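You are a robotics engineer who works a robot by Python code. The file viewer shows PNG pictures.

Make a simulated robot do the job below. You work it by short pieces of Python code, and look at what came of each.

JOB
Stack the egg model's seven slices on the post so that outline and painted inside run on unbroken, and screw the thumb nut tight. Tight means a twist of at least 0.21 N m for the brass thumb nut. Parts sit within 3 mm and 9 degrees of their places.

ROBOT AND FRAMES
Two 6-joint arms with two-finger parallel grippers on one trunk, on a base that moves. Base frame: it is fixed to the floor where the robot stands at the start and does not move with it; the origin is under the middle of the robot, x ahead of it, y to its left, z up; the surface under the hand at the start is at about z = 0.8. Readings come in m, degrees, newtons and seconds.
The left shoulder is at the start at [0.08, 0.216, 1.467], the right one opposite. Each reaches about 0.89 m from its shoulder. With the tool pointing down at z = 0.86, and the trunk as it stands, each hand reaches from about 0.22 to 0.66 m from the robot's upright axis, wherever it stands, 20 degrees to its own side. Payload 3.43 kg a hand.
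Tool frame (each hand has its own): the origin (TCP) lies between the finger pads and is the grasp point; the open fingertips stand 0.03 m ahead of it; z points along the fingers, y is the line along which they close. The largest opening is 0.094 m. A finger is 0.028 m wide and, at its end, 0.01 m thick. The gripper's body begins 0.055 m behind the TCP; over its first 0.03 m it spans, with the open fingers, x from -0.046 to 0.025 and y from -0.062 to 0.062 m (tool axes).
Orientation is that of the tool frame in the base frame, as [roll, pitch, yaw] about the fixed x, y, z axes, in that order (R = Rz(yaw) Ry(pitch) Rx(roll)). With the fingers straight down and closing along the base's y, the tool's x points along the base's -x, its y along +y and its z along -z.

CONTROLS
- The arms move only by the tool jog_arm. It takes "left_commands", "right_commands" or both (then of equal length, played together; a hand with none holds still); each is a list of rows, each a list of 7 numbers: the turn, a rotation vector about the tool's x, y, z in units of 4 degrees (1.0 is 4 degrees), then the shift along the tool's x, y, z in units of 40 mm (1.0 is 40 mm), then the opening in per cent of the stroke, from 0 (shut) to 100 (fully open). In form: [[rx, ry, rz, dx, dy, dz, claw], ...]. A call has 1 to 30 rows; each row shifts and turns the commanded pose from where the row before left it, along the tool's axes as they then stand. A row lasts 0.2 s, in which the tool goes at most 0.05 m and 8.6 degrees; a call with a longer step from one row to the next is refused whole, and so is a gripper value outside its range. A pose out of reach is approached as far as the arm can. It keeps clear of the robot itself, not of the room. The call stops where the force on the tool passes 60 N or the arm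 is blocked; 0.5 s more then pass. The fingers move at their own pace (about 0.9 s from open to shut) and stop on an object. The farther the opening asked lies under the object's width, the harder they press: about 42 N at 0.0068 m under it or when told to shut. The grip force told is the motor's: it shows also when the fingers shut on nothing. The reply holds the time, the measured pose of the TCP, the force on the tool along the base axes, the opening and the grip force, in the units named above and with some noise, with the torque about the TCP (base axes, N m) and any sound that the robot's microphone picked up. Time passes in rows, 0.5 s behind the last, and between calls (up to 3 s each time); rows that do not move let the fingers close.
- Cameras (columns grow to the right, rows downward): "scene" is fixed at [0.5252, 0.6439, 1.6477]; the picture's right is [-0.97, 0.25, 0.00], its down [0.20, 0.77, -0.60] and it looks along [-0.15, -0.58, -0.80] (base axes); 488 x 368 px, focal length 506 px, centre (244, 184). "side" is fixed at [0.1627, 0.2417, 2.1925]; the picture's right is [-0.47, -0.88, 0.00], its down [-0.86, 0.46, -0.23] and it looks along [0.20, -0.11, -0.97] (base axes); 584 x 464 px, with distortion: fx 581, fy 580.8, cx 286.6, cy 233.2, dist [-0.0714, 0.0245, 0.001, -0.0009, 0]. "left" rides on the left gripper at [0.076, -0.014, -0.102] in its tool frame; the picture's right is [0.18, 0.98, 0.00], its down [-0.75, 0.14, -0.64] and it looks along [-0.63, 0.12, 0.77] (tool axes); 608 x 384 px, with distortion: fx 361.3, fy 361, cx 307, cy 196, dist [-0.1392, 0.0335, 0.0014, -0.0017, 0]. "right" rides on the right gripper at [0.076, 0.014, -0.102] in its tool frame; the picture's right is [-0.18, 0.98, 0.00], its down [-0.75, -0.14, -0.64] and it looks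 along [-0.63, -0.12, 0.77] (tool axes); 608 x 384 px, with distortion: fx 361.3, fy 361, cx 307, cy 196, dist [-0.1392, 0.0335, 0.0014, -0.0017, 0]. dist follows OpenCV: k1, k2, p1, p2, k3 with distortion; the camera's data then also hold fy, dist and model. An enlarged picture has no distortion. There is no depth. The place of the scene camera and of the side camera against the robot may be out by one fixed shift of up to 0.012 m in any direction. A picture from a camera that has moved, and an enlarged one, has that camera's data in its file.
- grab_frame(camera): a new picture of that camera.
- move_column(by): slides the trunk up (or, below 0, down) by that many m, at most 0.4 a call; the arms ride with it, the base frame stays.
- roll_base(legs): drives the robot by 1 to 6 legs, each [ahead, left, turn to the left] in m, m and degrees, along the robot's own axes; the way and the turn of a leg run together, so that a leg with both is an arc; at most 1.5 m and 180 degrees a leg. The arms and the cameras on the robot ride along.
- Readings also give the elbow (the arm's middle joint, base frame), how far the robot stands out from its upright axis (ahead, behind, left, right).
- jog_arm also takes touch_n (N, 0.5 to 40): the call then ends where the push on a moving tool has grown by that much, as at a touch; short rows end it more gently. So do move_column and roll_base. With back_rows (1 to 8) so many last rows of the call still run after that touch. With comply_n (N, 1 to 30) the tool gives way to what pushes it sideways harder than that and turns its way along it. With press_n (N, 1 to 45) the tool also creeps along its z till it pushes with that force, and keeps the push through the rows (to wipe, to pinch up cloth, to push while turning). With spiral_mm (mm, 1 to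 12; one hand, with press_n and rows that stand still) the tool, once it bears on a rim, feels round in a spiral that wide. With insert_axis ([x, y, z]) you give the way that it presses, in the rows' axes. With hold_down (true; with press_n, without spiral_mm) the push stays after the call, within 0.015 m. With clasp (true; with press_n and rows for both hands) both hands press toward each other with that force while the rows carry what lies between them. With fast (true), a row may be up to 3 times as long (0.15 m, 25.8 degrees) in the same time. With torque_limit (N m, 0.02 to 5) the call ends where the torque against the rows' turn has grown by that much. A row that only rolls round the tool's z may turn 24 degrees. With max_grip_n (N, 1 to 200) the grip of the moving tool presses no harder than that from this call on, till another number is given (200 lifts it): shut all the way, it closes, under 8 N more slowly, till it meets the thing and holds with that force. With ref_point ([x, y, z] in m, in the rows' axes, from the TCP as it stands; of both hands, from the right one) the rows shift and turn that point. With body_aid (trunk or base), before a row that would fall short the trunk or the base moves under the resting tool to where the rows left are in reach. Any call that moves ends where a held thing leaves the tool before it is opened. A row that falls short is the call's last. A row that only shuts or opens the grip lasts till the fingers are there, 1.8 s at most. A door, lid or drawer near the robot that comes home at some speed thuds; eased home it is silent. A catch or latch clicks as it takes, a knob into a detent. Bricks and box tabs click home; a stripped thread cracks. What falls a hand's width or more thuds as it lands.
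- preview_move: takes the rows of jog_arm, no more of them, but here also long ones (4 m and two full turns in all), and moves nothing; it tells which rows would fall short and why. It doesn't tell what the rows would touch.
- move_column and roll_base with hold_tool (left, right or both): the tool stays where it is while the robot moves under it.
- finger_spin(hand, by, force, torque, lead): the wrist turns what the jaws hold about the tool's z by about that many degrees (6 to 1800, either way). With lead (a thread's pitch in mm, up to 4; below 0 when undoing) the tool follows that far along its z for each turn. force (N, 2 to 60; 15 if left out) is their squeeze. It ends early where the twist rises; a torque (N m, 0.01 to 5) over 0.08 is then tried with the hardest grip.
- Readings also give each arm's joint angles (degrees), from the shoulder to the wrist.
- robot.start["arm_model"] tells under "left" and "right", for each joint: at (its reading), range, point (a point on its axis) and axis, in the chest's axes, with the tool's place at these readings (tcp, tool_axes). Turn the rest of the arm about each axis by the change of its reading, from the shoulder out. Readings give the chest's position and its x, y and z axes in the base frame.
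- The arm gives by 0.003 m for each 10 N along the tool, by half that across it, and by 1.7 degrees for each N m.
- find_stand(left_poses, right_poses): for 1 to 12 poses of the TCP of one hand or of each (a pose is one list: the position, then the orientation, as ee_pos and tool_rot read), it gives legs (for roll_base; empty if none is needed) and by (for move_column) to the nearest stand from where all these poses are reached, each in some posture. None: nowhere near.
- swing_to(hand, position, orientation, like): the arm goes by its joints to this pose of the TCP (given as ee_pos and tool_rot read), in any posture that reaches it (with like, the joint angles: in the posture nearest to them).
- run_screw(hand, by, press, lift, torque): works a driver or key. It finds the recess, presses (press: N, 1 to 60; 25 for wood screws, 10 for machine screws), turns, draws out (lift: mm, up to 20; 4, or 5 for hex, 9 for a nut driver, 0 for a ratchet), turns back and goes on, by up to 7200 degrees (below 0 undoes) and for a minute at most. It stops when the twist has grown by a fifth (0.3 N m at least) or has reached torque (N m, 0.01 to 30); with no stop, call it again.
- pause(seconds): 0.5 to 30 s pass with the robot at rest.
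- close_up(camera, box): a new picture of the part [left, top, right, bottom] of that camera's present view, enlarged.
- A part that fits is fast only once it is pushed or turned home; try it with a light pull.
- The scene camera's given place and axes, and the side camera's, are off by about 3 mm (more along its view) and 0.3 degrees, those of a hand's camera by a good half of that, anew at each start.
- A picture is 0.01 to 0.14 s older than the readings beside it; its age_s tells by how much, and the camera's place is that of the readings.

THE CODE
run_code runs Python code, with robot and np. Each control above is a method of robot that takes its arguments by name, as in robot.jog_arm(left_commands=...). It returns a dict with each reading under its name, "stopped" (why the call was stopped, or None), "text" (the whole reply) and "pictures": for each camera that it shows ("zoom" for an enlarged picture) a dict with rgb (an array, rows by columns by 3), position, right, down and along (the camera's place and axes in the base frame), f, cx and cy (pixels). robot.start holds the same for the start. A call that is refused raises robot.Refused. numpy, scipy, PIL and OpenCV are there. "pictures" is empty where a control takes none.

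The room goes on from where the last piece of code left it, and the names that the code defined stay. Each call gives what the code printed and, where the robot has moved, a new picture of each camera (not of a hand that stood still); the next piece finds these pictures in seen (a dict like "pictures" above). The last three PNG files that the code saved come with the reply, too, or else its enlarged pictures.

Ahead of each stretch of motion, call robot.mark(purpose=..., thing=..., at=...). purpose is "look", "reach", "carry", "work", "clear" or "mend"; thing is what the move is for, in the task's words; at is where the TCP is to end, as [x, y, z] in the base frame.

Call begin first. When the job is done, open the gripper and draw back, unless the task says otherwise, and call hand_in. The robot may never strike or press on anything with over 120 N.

Request:
begin()

```text
The code runs in /workdir/runs/start0.
time_s: 0.0
left_ee_pos: [0.4804, 0.4198, 1.0267]
left_tool_rot: [180.0, 0.0, -180.0]
left_contact_force: [-1.3, -0.8, 0.6]
left_wrist_torque: [-0.03, 0.0, 0.02]
left_finger_gap: 0.0941
left_grasp_force: 0.1
left_joint angles: [26.9, 17.8, 0.0, 97.1, 0.0, -114.8, -26.9]
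left_elbow: [0.2123, 0.2803, 1.1335]
right_ee_pos: [0.6116, -0.0458, 1.0288]
right_tool_rot: [180.0, 0.0, 180.0]
right_contact_force: [0.5, 0.0, -0.3]
right_wrist_torque: [-0.01, 0.02, 0.0]
right_finger_gap: 0.0941
right_grasp_force: 0.1
right_joint angles: [-17.8, 35.6, 0.0, 68.1, 0.0, -103.7, 17.8]
right_elbow: [0.3118, -0.1435, 1.1967]
trunk travel left (down, up): [-0.798, 0.042]
robot x, y, heading: [0.004, 0.0027, -0.1]
stands out: [0.66, 0.332, 0.481, 0.304]
chest position: [0.0001, 0.0007, 1.4662]
chest axes: [[1.0, 0.0, -0.0003], [0.0, 1.0, -0.0001], [0.0003, 0.0001, 1.0]]
at 0 s; pictures: scene, right, left, side
```

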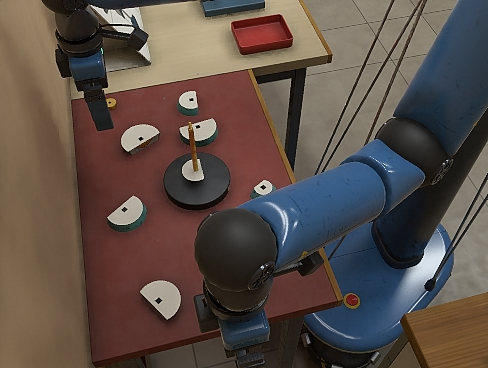

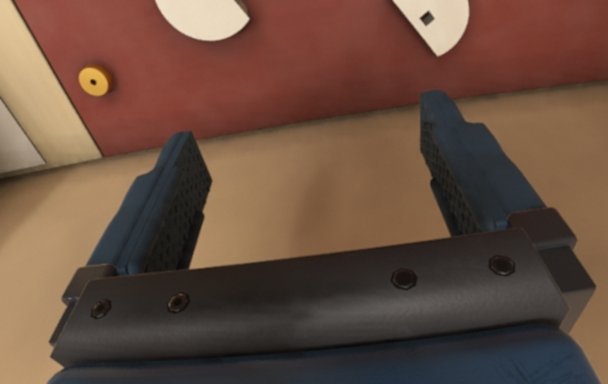

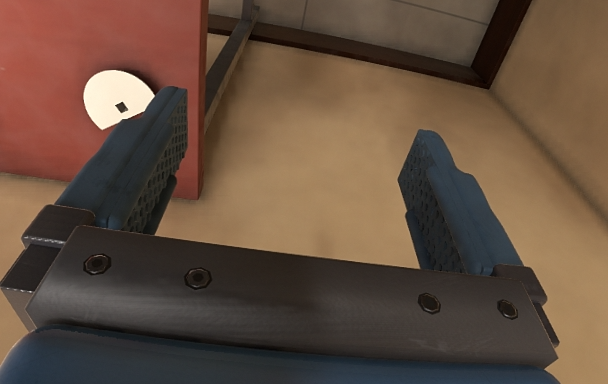

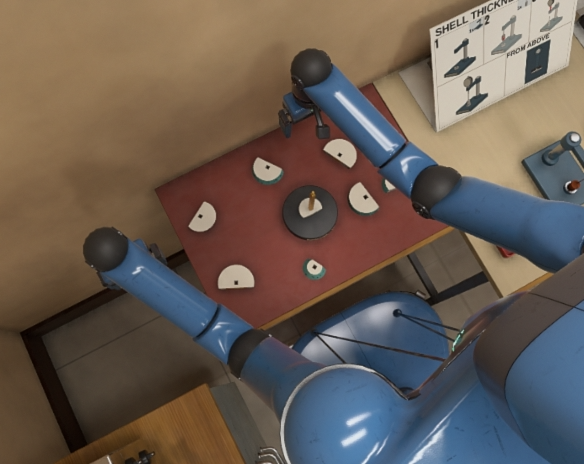

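```python
from PIL import Image
import json
print(robot.start.keys())
print(robot.start['text'])
print(robot.start['arm_model'])
for k,v in robot.start['pictures'].items():
    print(k,{a:b for a,b in v.items() if a!='rgb'})
def save(p,name,scale=1):
    im=Image.fromarray(np.asarray(p['rgb']).astype(np.uint8))
    if scale!=1: im=im.resize((int(im.width*scale),int(im.height*scale)),Image.LANCZOS)
    im.save(name)
r=robot.close_up(camera='scene',box=[70,60,330,340]); z1=r['pictures']['zoom']; save(z1,'a.png')
print({a:b for a,b in z1.items() if a!='rgb'}, z1['rgb'].shape)
r=robot.close_up(camera='side',box=[150,100,430,320]); z2=r['pictures']['zoom']; save(z2,'b.png')
print({a:b for a,b in z2.items() if a!='rgb'}, z2['rgb'].shape)
```

```text
dict_keys(['stopped', 'text', 'time_s', 'left_ee_pos', 'left_tool_rot', 'left_contact_force', 'left_wrist_torque', 'left_finger_gap', 'left_grasp_force', 'left_joint angles', 'left_elbow', 'right_ee_pos', 'right_tool_rot', 'right_contact_force', 'right_wrist_torque', 'right_finger_gap', 'right_grasp_force', 'right_joint angles', 'right_elbow', 'trunk travel left (down, up)', 'robot x, y, heading', 'stands out', 'chest position', 'chest axes', 'pictures', 'arm_model'])
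time_s: 0.0
left_ee_pos: [0.4804, 0.4198, 1.0267]
left_tool_rot: [180.0, 0.0, -180.0]
left_contact_force: [-1.3, -0.8, 0.6]
left_wrist_torque: [-0.03, 0.0, 0.02]
left_finger_gap: 0.0941
left_grasp_force: 0.1
left_joint angles: [26.9, 17.8, 0.0, 97.1, 0.0, -114.8, -26.9]
left_elbow: [0.2123, 0.2803, 1.1335]
right_ee_pos: [0.6116, -0.0458, 1.0288]
right_tool_rot: [180.0, 0.0, 180.0]
right_contact_force: [0.5, 0.0, -0.3]
right_wrist_torque: [-0.01, 0.02, 0.0]
right_finger_gap: 0.0941
right_grasp_force: 0.1
right_joint angles: [-17.8, 35.6, 0.0, 68.1, 0.0, -103.7, 17.8]
right_elbow: [0.3118, -0.1435, 1.1967]
trunk travel left (down, up): [-0.798, 0.042]
robot x, y, heading: [0.004, 0.0027, -0.1]
stands out: [0.66, 0.332, 0.481, 0.304]
chest position: [0.0001, 0.0007, 1.4662]
chest axes: [[1.0, 0.0, -0.0003], [0.0, 1.0, -0.0001], [0.0003, 0.0001, 1.0]]
{'left': {'at': [26.94, 17.76, 0.0, 97.08, 0.0, -114.84, -26.95], 'range': [[-107.0, 107.0], [-66.0, 124.0], [0.0, 0.0], [2.0, 147.0], [-164.0, 164.0], [-115.0, 115.0], [-172.0, 172.0]], 'point': [[0.0796, 0.2155, 0.1021], [0.0796, 0.2155, 0.0002], [0.1092, 0.2305, -0.1033], [0.2097, 0.2816, -0.3336], [0.3057, 0.3304, -0.3245], [0.4804, 0.4192, -0.2337], [0.4804, 0.4192, -0.3037]], 'axis': [[-0.0003, -0.0001, 1.0], [0.4531, -0.8914, 0.0], [0.0, 0.0, 0.0], [0.4531, -0.8914, 0.0], [-0.8089, -0.4112, -0.4203], [0.4531, -0.8914, 0.0], [-0.0003, -0.0001, 1.0]], 'slides': [False, False, False, False, False, False, False], 'tcp': [0.4805, 0.4192, -0.4387], 'tool_axes': [[-1.0, 0.0, -0.0003], [0.0, 1.0, 0.0001], [0.0003, 0.0001, -1.0]]}, 'right': {'at': [-17.76, 35.6, 0.0, 68.06, 0.0, -103.66, 17.76], 'range': [[-107.0, 107.0], [-66.0, 124.0], [0.0, 0.0], [2.0, 147.0], [-164.0, 164.0], [-115.0, 115.0], [-172.0, 172.0]], 'point': [[0.0796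, -0.2158, 0.1021], [0.0796, -0.2158, 0.0002], [0.1399, -0.1964, -0.0882], [0.3093, -0.1422, -0.2729], [0.4116, -0.1094, -0.2848], [0.6114, -0.0454, -0.2338], [0.6115, -0.0454, -0.3038]], 'axis': [[0.0003, 0.0001, -1.0], [0.3051, -0.9523, 0.0], [0.0, 0.0, 0.0], [0.3051, -0.9523, 0.0], [0.9253, 0.2964, 0.2364], [0.305, -0.9523, 0.0001], [0.0003, 0.0, -1.0]], 'slides': [False, False, False, False, False, False, False], 'tcp': [0.6115, -0.0454, -0.4388], 'tool_axes': [[-1.0, 0.0, -0.0003], [0.0, 1.0, 0.0], [0.0003, 0.0, -1.0]]}}
scene {'position': array([0.5252, 0.6439, 1.6477]), 'right': array([-0.9678,  0.2519,  0.    ]), 'down': array([ 0.2015,  0.774 , -0.6003]), 'along': array([-0.1512, -0.5809, -0.7998]), 'f': 505.5, 'cx': 244.0, 'cy': 184.0, 'age_s': 0.054}
right {'position': array([ 0.5373, -0.0303,  1.1304]), 'right': array([ 1.845e-01,  9.828e-01, -7.000e-04]), 'down': array([ 0.7533, -0.1411,  0.6423]), 'along': array([ 0.6312, -0.119 , -0.7664]), 'f': 361.3, 'cx': 307.0, 'cy': 196.0, 'fy': 361.0, 'dist': array([-0.1392,  0.0335,  0.0014, -0.0017,  0.    ]), 'model': 'radial', 'age_s': 0.05}
left {'position': array([0.4056, 0.4058, 1.1296]), 'right': array([-1.841e-01,  9.829e-01,  9.000e-04]), 'down': array([0.7537, 0.1406, 0.642 ]), 'along': array([ 0.6309,  0.1189, -0.7667]), 'f': 361.3, 'cx': 307.0, 'cy': 196.0, 'fy': 361.0, 'dist': array([-0.1392,  0.0335,  0.0014, -0.0017,  0.    ]), 'model': 'radial', 'age_s': 0.026}
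side {'position': array([0.1627, 0.2417, 2.1925]), 'right': array([-0.4687, -0.8834,  0.    ]), 'down': array([-0.8606,  0.4566, -0.2255]), 'along': array([ 0.1992, -0.1057, -0.9742]), 'f': 581.0, 'cx': 286.6, 'cy': 233.2, 'fy': 580.8, 'dist': array([-0.0714,  0.0245,  0.001 , -0.0009,  0.    ]), 'model': 'radial', 'age_s': 0.054}
{'position': array([0.5252, 0.6439, 1.6477]), 'right': array([-0.9678,  0.2519,  0.    ]), 'down': array([ 0.2015,  0.774 , -0.6003]), 'along': array([-0.1512, -0.5809, -0.7998]), 'f': 664.4, 'cx': 301.8, 'cy': 163.0, 'age_s': 0.054} (368, 488, 3)
{'position': array([0.1627, 0.2417, 2.1925]), 'right': array([-0.4687, -0.8834,  0.    ]), 'down': array([-0.8606,  0.4566, -0.2255]), 'along': array([ 0.1992, -0.1057, -0.9742]), 'f': 1202.0, 'cx': 284.4, 'cy': 279.8, 'age_s': 0.054} (462, 584, 3)
at 0 s; pictures: a.png, b.png
```

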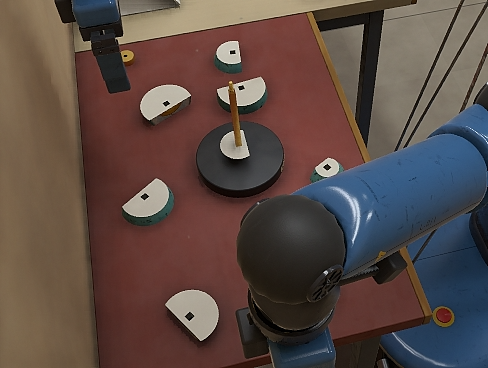

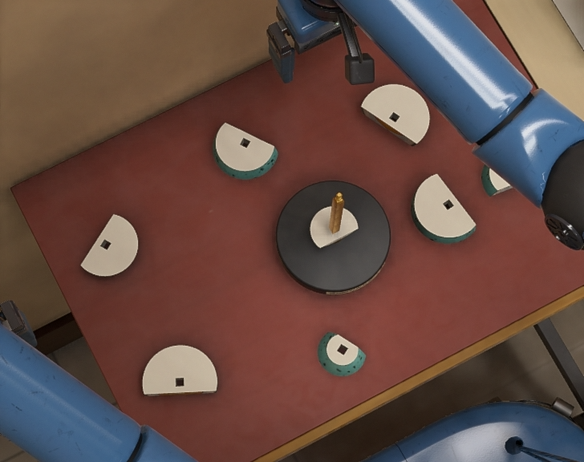

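```python
import cv2
def zoom(cam,c,half,asp=None):
    W,H={'scene':(488,368),'side':(584,464),'left':(608,384),'right':(608,384)}[cam]
    hw=half*W/H
    r=robot.close_up(camera=cam,box=[int(c[0]-hw),int(c[1]-half),int(c[0]+hw),int(c[1]+half)])
    return r['pictures']['zoom']
def sheet(ps,name,cols=3,labels=None):
    ims=[np.ascontiguousarray(np.asarray(p['rgb'] if isinstance(p,dict) else p).astype(np.uint8)).copy() for p in ps]
    h=max(i.shape[0] for i in ims); w=max(i.shape[1] for i in ims)
    rows=(len(ims)+cols-1)//cols
    S=np.zeros((rows*h,cols*w,3),np.uint8)
    for k,i in enumerate(ims):
        if labels: cv2.putText(i,str(labels[k]),(5,25),0,0.9,(255,255,0),2)
        S[(k//cols)*h:(k//cols)*h+i.shape[0],(k%cols)*w:(k%cols)*w+i.shape[1]]=i
    Image.fromarray(S).save(name)
side_c={'A':(202,216),'B':(236,277),'C':(268,170),'D':(340,153),'E':(364,198),'F':(389,183),'G':(314,269),'P':(311,208)}
scene_c={'A':(160,300),'C':(127,213),'D':(140,139),'E':(198,132),'F':(188,102),'G':(263,189),'P':(194,160),'N':(110,103)}
ZS={k:zoom('side',c,38) for k,c in side_c.items()}
ZC={k:zoom('scene',c,31 if k!='P' else 50) for k,c in scene_c.items()}
sheet(list(ZS.values()),'a.png',3,list(ZS))
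sheet(list(ZC.values()),'b.png',3,list(ZC))
```

```text
at 0 s; pictures: a.png, b.png
```

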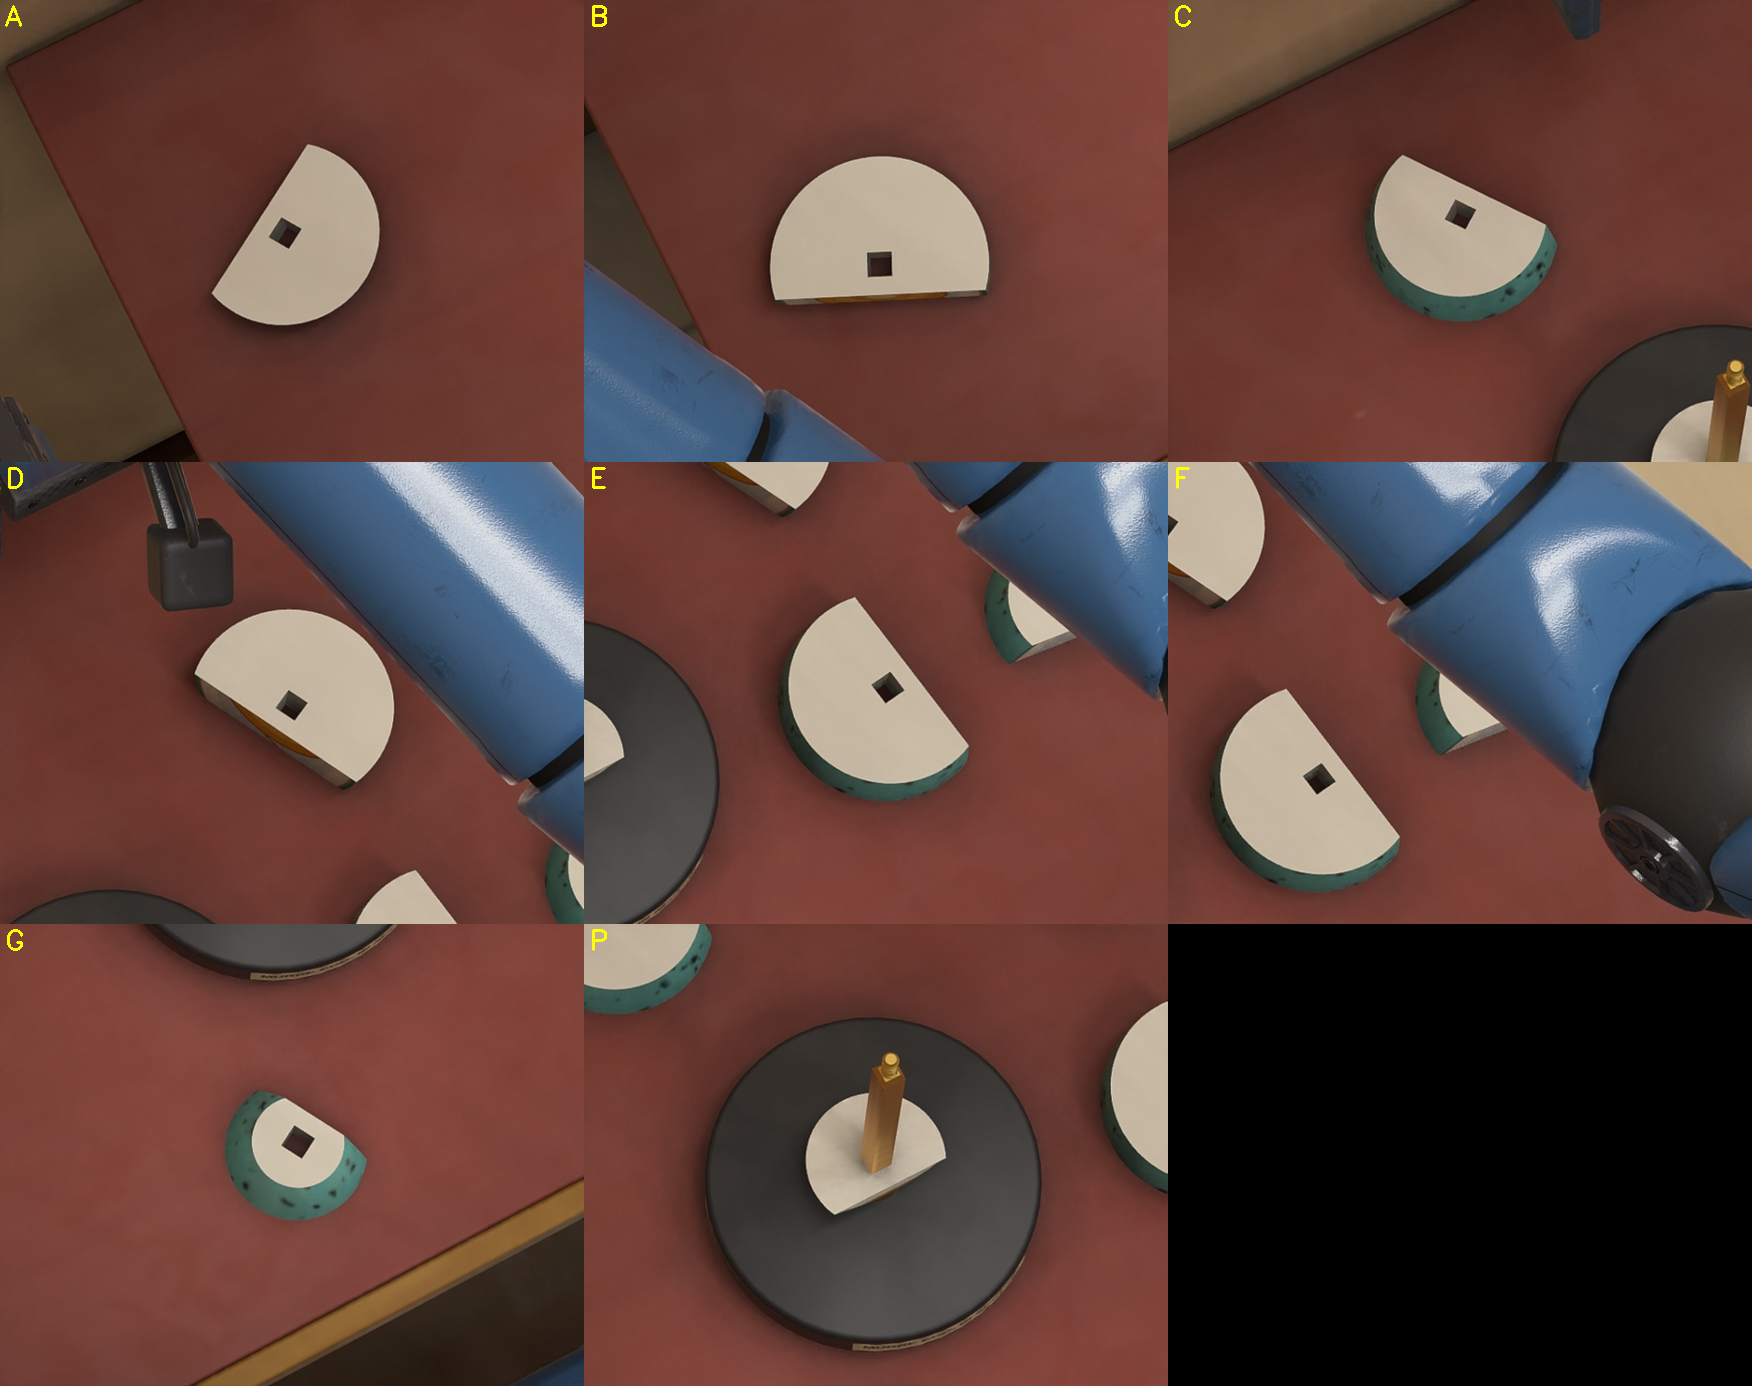

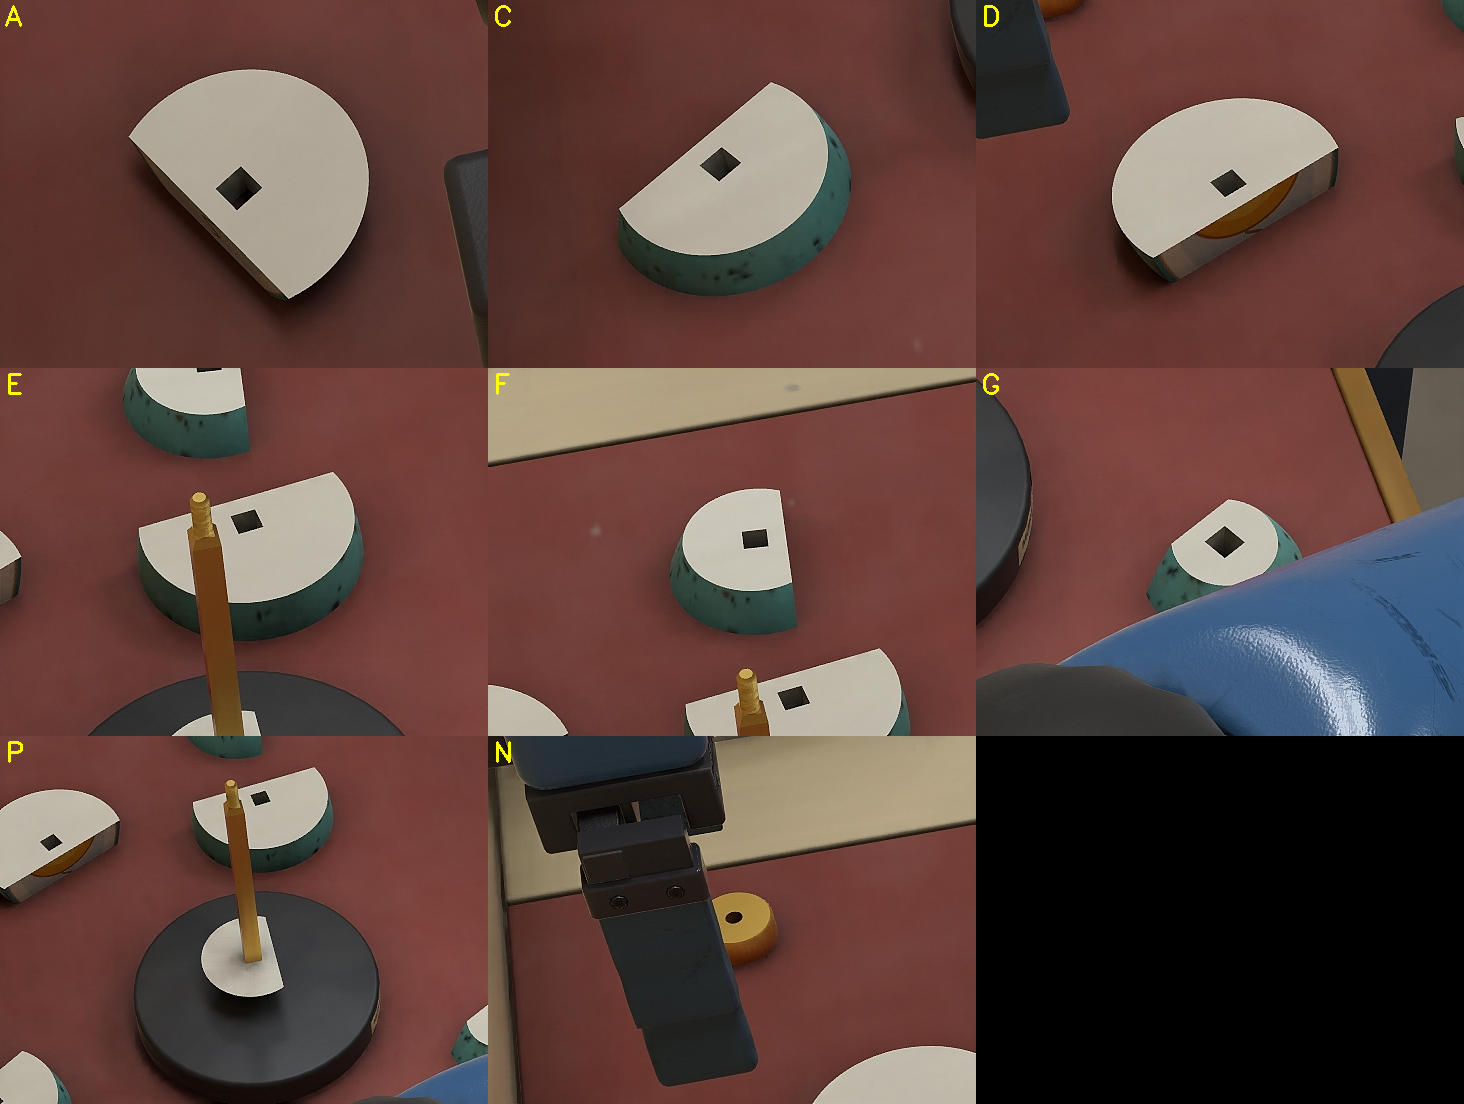

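```python
from scipy.optimize import least_squares
from scipy.spatial.transform import Rotation as Rot
from scipy import ndimage as ndi
def camR(p):
    M=np.array([p['right'],p['down'],p['along']],float)
    U,S,Vt=np.linalg.svd(M); return U@Vt
def rays(p,uv):
    uv=np.atleast_2d(np.array(uv,float))
    if 'dist' in p and p['dist'] is not None:
        K=np.array([[p['f'],0,p['cx']],[0,p.get('fy',p['f']),p['cy']],[0,0,1]])
        n=cv2.undistortPoints(uv.reshape(-1,1,2),K,np.array(p['dist'])).reshape(-1,2)
    else:
        n=np.c_[(uv[:,0]-p['cx'])/p['f'],(uv[:,1]-p['cy'])/p.get('fy',p['f'])]
    d=np.c_[n,np.ones(len(n))]@camR(p)
    return d/np.linalg.norm(d,axis=1)[:,None]
def onz(p,uv,z):
    d=rays(p,uv); o=np.array(p['position'])
    return o+d*((z-o[2])/d[:,2])[:,None]
def proj(p,X):
    X=np.atleast_2d(X); c=(X-np.array(p['position']))@camR(p).T
    x=c[:,0]/c[:,2]; y=c[:,1]/c[:,2]
    if 'dist' in p and p['dist'] is not None:
        k1,k2,p1,p2,k3=p['dist']; r2=x*x+y*y; s=1+k1*r2+k2*r2**2+k3*r2**3
        x,y=x*s+2*p1*x*y+p2*(r2+2*x*x), y*s+p1*(r2+2*y*y)+2*p2*x*y
    return np.c_[p['cx']+p['f']*x,p['cy']+p.get('fy',p['f'])*y]
def tri(obs):
    A=np.zeros((3,3));b=np.zeros(3);L=[]
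    for p,uv in obs:
        d=rays(p,uv)[0];o=np.array(p['position']);M=np.eye(3)-np.outer(d,d);A+=M;b+=M@o;L.append((M,o))
    X=np.linalg.solve(A,b)
    return X,[float(np.linalg.norm(M@(X-o))) for M,o in L]
def face(p,seed,thr=None):
    im=np.asarray(p['rgb']).astype(float)
    g=ndi.gaussian_filter(im.min(axis=2),0.7)
    v=g[int(seed[1]),int(seed[0])]
    if thr is None: thr=(v+50)/2
    up=4
    G=cv2.resize(g,None,fx=up,fy=up,interpolation=cv2.INTER_CUBIC)
    m=(G>thr).astype(np.uint8)
    n,lab=cv2.connectedComponents(m); m=(lab==lab[int(seed[1]*up),int(seed[0]*up)]).astype(np.uint8)
    cs,h=cv2.findContours(m,cv2.RETR_CCOMP,cv2.CHAIN_APPROX_NONE)
    cs=sorted(cs,key=lambda c:-abs(cv2.contourArea(c)))
    f=lambda c:(c[:,0,:][::3]+0.5)/up   # pixel centre at +0.5
    return f(cs[0]), (f(cs[1]) if len(cs)>1 else None)
def sdD(P,cx,cy,th,R,d):
    q=P[:,:2]-[cx,cy]; n=np.array([np.cos(th),np.sin(th)])
    return np.maximum(np.linalg.norm(q,axis=1)-R, q@n-d)
def sdS(P,cx,cy,th,a):
    q=P[:,:2]-[cx,cy]; n=np.array([np.cos(th),np.sin(th)]); t=np.array([-n[1],n[0]])
    return np.maximum(abs(q@n),abs(q@t))-a/2
def fitD(P,H=None):
    best=None
    c=P[:,:2].mean(0) if H is None else H[:,:2].mean(0)
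    for th in np.arange(0,6.28,0.5):
        r=least_squares(lambda x:sdD(P,*x),[c[0],c[1],th,np.ptp(P[:,:2],axis=0).max()/2,0.012],loss='soft_l1',f_scale=0.0003,x_scale=[.01,.01,1,.01,.01])
        if best is None or r.cost<best.cost: best=r
    x=best.x; x[2]=(x[2]+np.pi)%(2*np.pi)-np.pi
    out=dict(c=x[:2],th=np.degrees(x[2]),R=x[3],d=x[4],rms=np.sqrt(np.mean(best.fun**2)))
    if H is not None:
        r=least_squares(lambda y:sdS(H,*y),[c[0],c[1],x[2],0.01],x_scale=[.01,.01,1,.01])
        out.update(hc=r.x[:2],hth=np.degrees(r.x[2]),a=r.x[3])
    return out
np.set_printoptions(precision=4,suppress=True,linewidth=150)
def fmt(o): return {k:(np.round(v,4).tolist()) for k,v in o.items()}
seedS={'A':(330,250),'B':(296,200),'C':(280,260),'D':(310,190),'E':(250,250),'F':(0,0),'G':(275,235),'P':(245,230)}
seedC={'A':(290,140),'C':(260,210),'D':(230,140),'E':(290,190),'F':(225,175),'G':(275,190),'P':(220,225)}
FS={k:face(ZS[k],seedS[k]) for k in 'ABCDEGP'}
FC={k:face(ZC[k],seedC[k]) for k in 'ACDEFGP'}
for k in 'ACDEG':
    print(k,tri([(ZS[k],FS[k][1].mean(0)),(ZC[k],FC[k][1].mean(0))]))
print('tip',tri([(ZS['P'],(891-584,1059-924)),(ZC['E'],(199,497-368))]))
print('base piece corners',tri([(ZS['P'],(835-584,1215-924)),(ZC['P'],(283,988-736))]),tri([(ZS['P'],(946-584,1158-924)),(ZC['P'],(265,917-736))]))
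for z in (0.816,):
  for k in FS:
    o,h=FS[k]; print('side',k,fmt(fitD(onz(ZS[k],o,z),None if h is None or k=='P' else onz(ZS[k],h,z))))
  for k in FC:
    o,h=FC[k]; print('scene',k,fmt(fitD(onz(ZC[k],o,z),None if h is None or k=='P' else onz(ZC[k],h,z))))
```

```text
A (array([0.5758, 0.2589, 0.8345]), [0.0004763357500644019, 0.00047633575006459256])
C (array([0.61  , 0.0575, 0.8372]), [0.0008269800023383404, 0.0008269800023382399])
D (array([ 0.5546, -0.1146,  0.8398]), [0.001190943743574761, 0.0011909437435747025])
E (array([ 0.4297, -0.1172,  0.8412]), [0.0010031645393751324, 0.0010031645393751714])
G (array([0.3367, 0.0745, 0.8389]), [0.0005716860365681987, 0.0005716860365681623])
tip (array([0.4604, 0.0196, 1.0005]), [0.0007932122460871605, 0.0007932122460872465])
base piece corners (array([0.4486, 0.044 , 0.8658]), [0.0008261456362990481, 0.0008261456362990504]) (array([ 0.4481, -0.0049,  0.8676]), [0.0008743853973006368, 0.0008743853973007534])
side A {'c': [0.581, 0.2593], 'th': 31.6041, 'R': 0.0381, 'd': 0.012, 'rms': 0.0, 'hc': [0.581, 0.2593], 'hth': 31.6097, 'a': 0.0098}
side B {'c': [0.3938, 0.2557], 'th': 154.7632, 'R': 0.043, 'd': 0.012, 'rms': 0.0001, 'hc': [0.3938, 0.2558], 'hth': 154.8768, 'a': 0.0098}
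side C {'c': [0.6161, 0.0549], 'th': -55.076, 'R': 0.0356, 'd': 0.0121, 'rms': 0.0, 'hc': [0.6162, 0.055], 'hth': -54.9554, 'a': 0.0097}
side D {'c': [0.5604, -0.1204], 'th': 116.3686, 'R': 0.0426, 'd': 0.0121, 'rms': 0.0, 'hc': [0.5603, -0.1204], 'hth': 116.3881, 'a': 0.0098}
side E {'c': [0.4337, -0.1234], 'th': -82.7747, 'R': 0.0406, 'd': 0.0121, 'rms': 0.0, 'hc': [0.4337, -0.1234], 'hth': -83.0307, 'a': 0.0098}
side G {'c': [0.3391, 0.0719], 'th': -60.9478, 'R': 0.0185, 'd': 0.0121, 'rms': 0.0001, 'hc': [0.3392, 0.072], 'hth': -60.9451, 'a': 0.0098}
side P {'c': [0.4704, 0.0116], 'th': -179.9836, 'R': 0.0283, 'd': 0.012, 'rms': 0.0068}
scene A {'c': [0.5773, 0.2497], 'th': 31.5259, 'R': 0.0387, 'd': 0.0122, 'rms': 0.0, 'hc': [0.5772, 0.2497], 'hth': 31.6306, 'a': 0.01}
scene C {'c': [0.613, 0.0417], 'th': -54.727, 'R': 0.0361, 'd': 0.0123, 'rms': 0.0001, 'hc': [0.613, 0.0416], 'hth': -54.88, 'a': 0.0099}
scene D {'c': [0.5564, -0.138], 'th': 116.7109, 'R': 0.0434, 'd': 0.0124, 'rms': 0.0001, 'hc': [0.5565, -0.1378], 'hth': 116.6834, 'a': 0.01}
scene E {'c': [0.4109, -0.1259], 'th': 134.7517, 'R': 0.0325, 'd': 0.0159, 'rms': 0.003, 'hc': [0.4276, -0.1417], 'hth': 97.3466, 'a': 0.01}
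scene F {'c': [0.4251, -0.2308], 'th': 173.9998, 'R': 0.0292, 'd': 0.0121, 'rms': 0.0001, 'hc': [0.4252, -0.2308], 'hth': 174.27, 'a': 0.0101}
scene G {'c': [0.3318, 0.0579], 'th': -60.7514, 'R': 0.0187, 'd': 0.0123, 'rms': 0.0002, 'hc': [0.3318, 0.058], 'hth': -60.8983, 'a': 0.01}
scene P {'c': [0.4565, -0.0218], 'th': -173.653, 'R': 0.0293, 'd': 0.0097, 'rms': 0.0058}
at 0 s; pictures: none, as the robot has not moved
```

```python
ZL0=zoom('left',(120,100),45)
ZR_N=zoom('right',(95,80),32)
ZR_C=zoom('right',(430,40),40)
ZR_D=zoom('right',(203,40),40)
sheet([ZL0,ZR_N,ZR_C,ZR_D],'a.png',2)
ZP1=zoom('scene',(192,140),31); ZP2=zoom('scene',(194,172),31); ZP3=zoom('side',(311,205),20); ZP4=zoom('scene',(191,128),12)
sheet([ZP1,ZP2,ZP3,ZP4],'b.png',2)
for z in (ZL0,ZR_N,ZR_C,ZR_D): print({a:b for a,b in z.items() if a!='rgb'})
```

```text
{'position': array([0.4056, 0.4058, 1.1296]), 'right': array([-0.1841,  0.9829,  0.0009]), 'down': array([0.7537, 0.1406, 0.642 ]), 'along': array([ 0.6309,  0.1189, -0.7667]), 'f': 1325.1, 'cx': 1040.1, 'cy': 572.0, 'age_s': 0.026}
{'position': array([ 0.5373, -0.0303,  1.1304]), 'right': array([ 0.1845,  0.9828, -0.0007]), 'down': array([ 0.7533, -0.1411,  0.6423]), 'along': array([ 0.6312, -0.119 , -0.7664]), 'f': 1807.2, 'cx': 1446.5, 'cy': 819.3, 'age_s': 0.05}
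{'position': array([ 0.5373, -0.0303,  1.1304]), 'right': array([ 0.1845,  0.9828, -0.0007]), 'down': array([ 0.7533, -0.1411,  0.6423]), 'along': array([ 0.6312, -0.119 , -0.7664]), 'f': 1453.4, 'cx': -225.5, 'cy': 860.6, 'age_s': 0.05}
{'position': array([ 0.5373, -0.0303,  1.1304]), 'right': array([ 0.1845,  0.9828, -0.0007]), 'down': array([ 0.7533, -0.1411,  0.6423]), 'along': array([ 0.6312, -0.119 , -0.7664]), 'f': 1487.4, 'cx': 760.9, 'cy': 870.2, 'age_s': 0.05}
at 0 s; pictures: a.png, b.png
```

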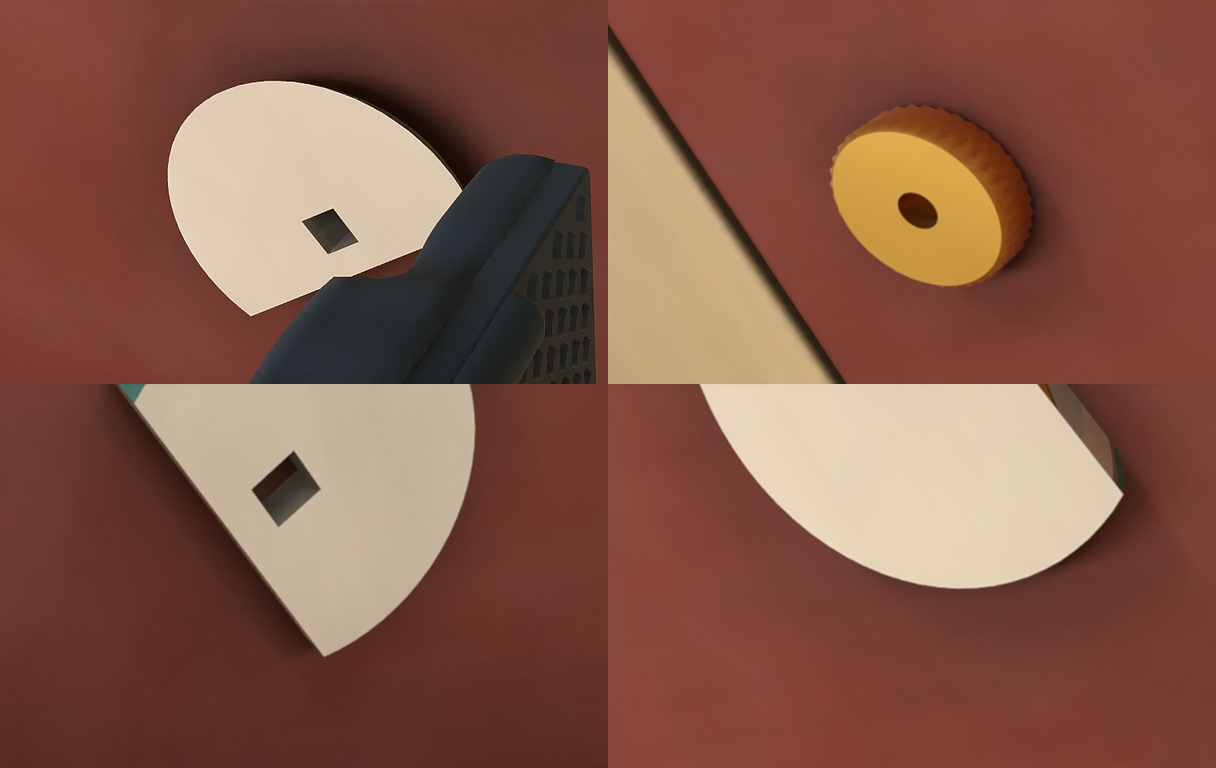

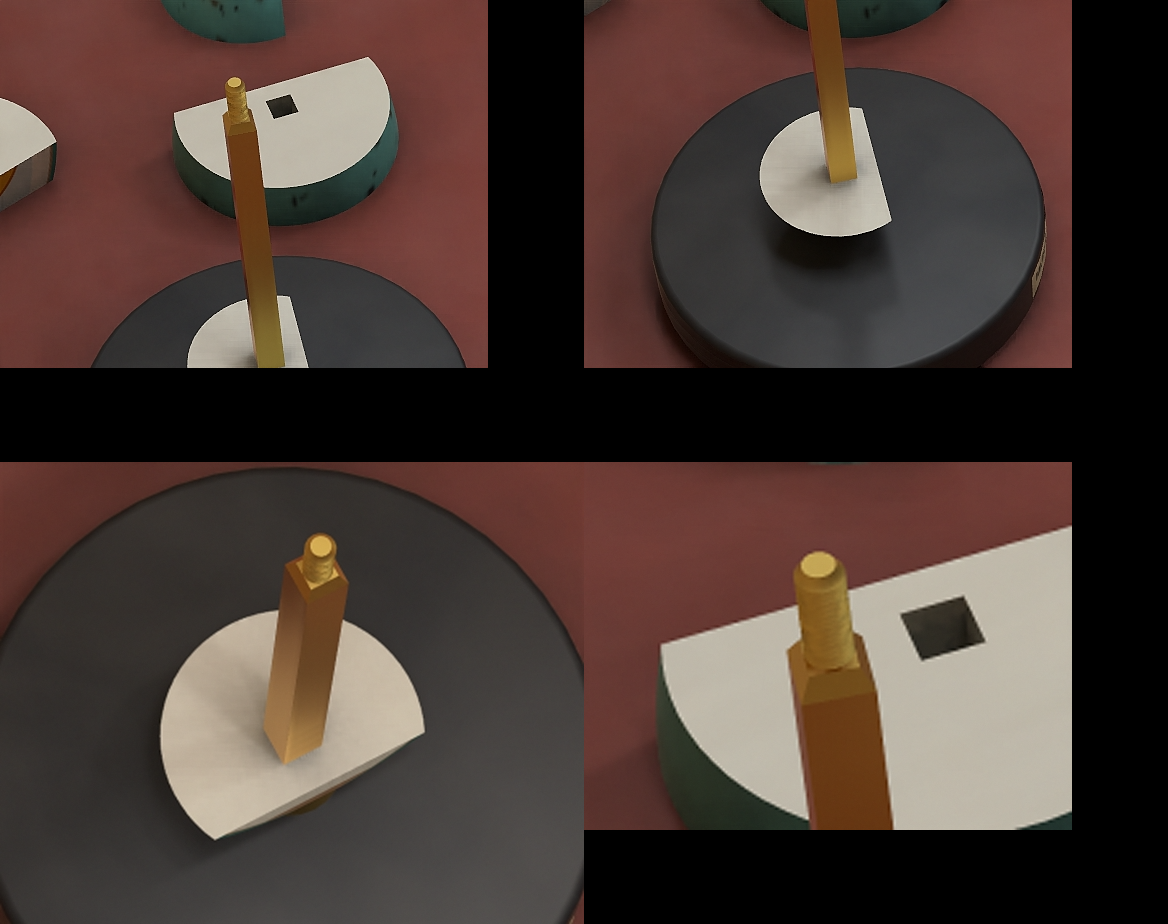

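```python
for i in range(4):
    r=robot.grab_frame(camera='right'); print(r['text']); print(r['pictures']['right']['position'])
print(r.keys())
r=robot.preview_move(right_commands=[[0,0,0,1,0,0,100]]); print(r['text'])
print([m for m in dir(robot) if not m.startswith('_')])
```

```text
taken
[ 0.5373 -0.0303  1.1304]
taken
[ 0.5373 -0.0303  1.1304]
taken
[ 0.5373 -0.0303  1.1304]
taken
[ 0.5373 -0.0303  1.1304]
dict_keys(['stopped', 'text', 'taken', 'pictures'])
every row is in reach
['Refused', 'start']
at 0 s; pictures: scene, side
```

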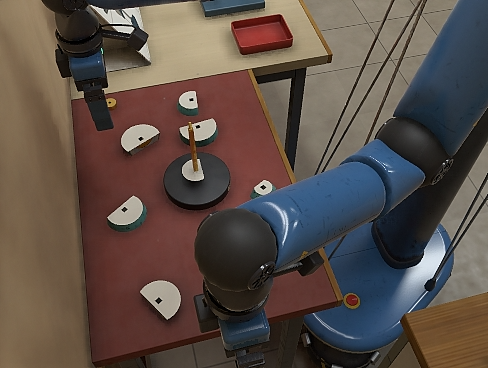

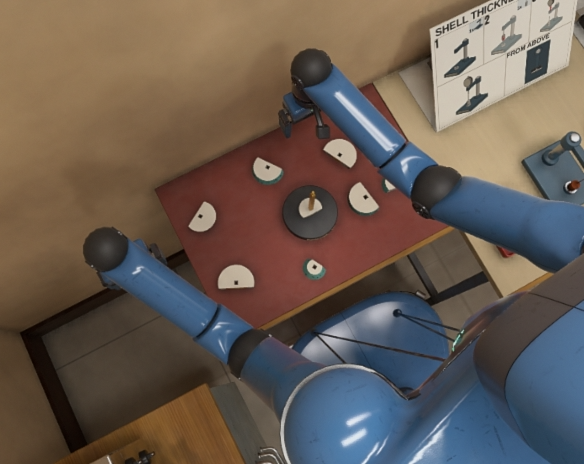

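```python
def corr(p,e):
    # e: shift(3) in base axes, rotvec(3) in camera axes
    q=dict(p); M=Rot.from_rotvec(e[3:]).as_matrix()@camR(p)
    q['right'],q['down'],q['along']=M; q['position']=np.array(p['position'])+e[:3]; return q
def sub(a,n=60): 
    return None if a is None else a[np.linspace(0,len(a)-1,min(n,len(a))).astype(int)]
def inner(p,o,m=4):
    H,W=p['rgb'].shape[:2]; return o[(o[:,0]>m)&(o[:,0]<W-m)&(o[:,1]>m)&(o[:,1]<H-m)]
OBS=[]
for k in 'ABCDEG': OBS.append(('side',ZS[k],k,sub(FS[k][0]),sub(FS[k][1],24)))
for k in 'ACDF': OBS.append(('scene',ZC[k],k,sub(FC[k][0]),sub(FC[k][1],24)))
o,h=FC['E']; OBS.append(('scene',ZC['E'],'E',sub(o[o[:,0]>245]),sub(h,24)))
o,h=FC['G']; OBS.append(('scene',ZC['G'],'G',sub(o[o[:,1]<195]),sub(h,24)))
o,h=face(ZL0,(250,170)); OBS.append(('left',ZL0,'A',sub(o[(o[:,1]<180)|(o[:,0]<320)]),sub(h,24)))
o,h=face(ZR_C,(380,100),thr=140); OBS.append(('right',ZR_C,'C',sub(inner(ZR_C,o)),sub(h,24)))
o,h=face(ZR_D,(330,100),thr=150); OBS.append(('right',ZR_D,'D',sub(inner(ZR_D,o)),None))
o,h=face(ZP3,(210,260),thr=130); OBS.append(('side',ZP3,'P',sub(o[(o[:,0]<215)&(o[:,1]<360)|(o[:,0]>365)&(o[:,1]<255)]),None))
o,h=face(ZP2,(210,180)); OBS.append(('scene',ZP2,'P',sub(o[(o[:,0]<220)|(o[:,0]>282)|(o[:,1]>195)]),None))
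names='ABCDEFGP'
init={'A':[.576,.259,31.6,.0375],'B':[.39,.255,154.8,.0425],'C':[.61,.0575,-55,.035],'D':[.5546,-.1146,116.4,.042],'E':[.43,-.117,-83,.04],'F':[.427,-.205,174,.028],'G':[.337,.0745,-61,.018],'P':[.4604,.0196,180,.0275]}
cams=['scene','side','left','right']
def unpack(x):
    S={k:x[4*i:4*i+4] for i,k in enumerate(names)}; j=32
    zt,zp,d,a,ztip=x[j:j+5]; j+=5
    sh=x[j:j+3]; j+=3
    E={c:x[j+6*i:j+6*i+6].copy() for i,c in enumerate(cams)}
    return S,zt,zp,d,a,ztip,sh,E
def res(x):
    S,zt,zp,d,a,ztip,sh,E=unpack(x); out=[sh/0.007]
    for c in cams:
        s=1 if c in('scene','side') else .55
        out+= [E[c][:3]/(0.0025*s),E[c][3:]/(np.radians(.2)*s)]
    E['scene'][:3]+=sh;E['side'][:3]+=sh
    for c,p,k,o,h in OBS:
        q=corr(p,E[c]); z=zp if k=='P' else zt; s=S[k]
        out.append(sdD(onz(q,o,z),s[0],s[1],np.radians(s[2]),s[3],d)/0.0003)
        if h is not None: out.append(sdS(onz(q,h,z),s[0],s[1],np.radians(s[2]),a)/0.0004)
    T=[S['P'][0],S['P'][1],ztip]
    out.append((proj(corr(ZP3,E['side']),T)[0]-[321,546.5-462])/0.7)
    out.append((proj(corr(ZP4,E['scene']),T)[0]-[819.5-584,564.5-462])/1)
    return np.concatenate(out)
x0=np.r_[np.concatenate([init[k] for k in names]),.838,.866,.012,.0098,1.0,np.zeros(27)]
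r=least_squares(res,x0,loss='soft_l1',x_scale='jac')
S,zt,zp,d,a,ztip,sh,E=unpack(r.x)
sd=np.sqrt(np.diag(np.linalg.inv(r.jac.T@r.jac)))
for k in S: print(k,S[k])
print(zt,zp,d,a,ztip,sh,r.cost); print(sd[:4],sd[28:40])
for c in cams: print(c,E[c][:3],np.degrees(E[c][3:]))
E0={c:E[c].copy() for c in cams}; E0['scene'][:3]+=sh; E0['side'][:3]+=sh
```

```text
A [ 0.5867  0.2582 31.5645  0.0379]
B [  0.4007   0.2547 154.7419   0.0427]
C [  0.6215   0.0551 -55.1251   0.0353]
D [  0.5658  -0.1189 116.2807   0.0423]
E [  0.44    -0.1219 -82.8233   0.0403]
F [  0.4376  -0.2082 173.9716   0.0282]
G [  0.3463   0.0722 -61.0297   0.0183]
P [  0.4704   0.0169 179.8747   0.0276]
0.8175906310348707 0.8466974321406963 0.01199595459896883 0.009734676858944254 0.9819414754988094 [ 0.0071 -0.0039 -0.0083] 34.15562627447616
[0.002  0.0013 0.1533 0.0002] [0.002  0.0014 0.3476 0.0001 0.0016 0.0016 0.0001 0.0001 0.0012 0.0028 0.0029 0.0041]
scene [-0.0001 -0.0023 -0.0021] [ 0.5737  0.0666 -0.1171]
side [0.0007 0.0014 0.001 ] [ 0.015   0.0648 -0.0518]
left [0.0014 0.0008 0.0001] [ 0.039  -0.032   0.0153]
right [-0.0021 -0.0006  0.0001] [-0.0325 -0.134   0.0189]
at 0 s; pictures: none, as the robot has not moved
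```

```python
G1=zoom('scene',(92,70),70); G2=zoom('scene',(262,300),68); G3=zoom('side',(305,105),45); G4=zoom('side',(130,255),50)
sheet([G1,G2,G3,G4],'a.png',2)
F1=zoom('right',(170,200),85);F2=zoom('right',(470,170),85);F3=zoom('left',(140,160),85);F4=zoom('left',(455,200),85)
sheet([F1,F2,F3,F4],'b.png',2)
P0=robot.start['pictures']
sc=corr(P0['scene'],E0['scene']); sd_=corr(P0['side'],E0['side'])
print('table corners',onz(sc,[(72,99),(251,69),(343,302),(93,363)],0.8), onz(sd_,[(156,188),(373,84)],0.8))
print('wall foot', onz(P0['left'],[(260,22),(470,68)],0.0), onz(P0['left'],[(260,42),(485,89)],0.08), onz(sd_,[(45,345),(100,315)],0))
```

```text
table corners [[ 0.7063 -0.3005  0.8   ]
 [ 0.2726 -0.2946  0.8   ]
 [ 0.2754  0.3345  0.8   ]
 [ 0.7084  0.33    0.8   ]] [[ 0.7102  0.3245  0.8   ]
 [ 0.7025 -0.2979  0.8   ]]
wall foot [[0.6948 0.319  0.    ]
 [0.6998 1.0047 0.    ]] [[0.73   0.3316 0.08  ]
 [0.7313 1.0409 0.08  ]] [[0.6634 1.0046 0.    ]
 [0.6688 0.7736 0.    ]]
at 0 s; pictures: a.png, b.png
```

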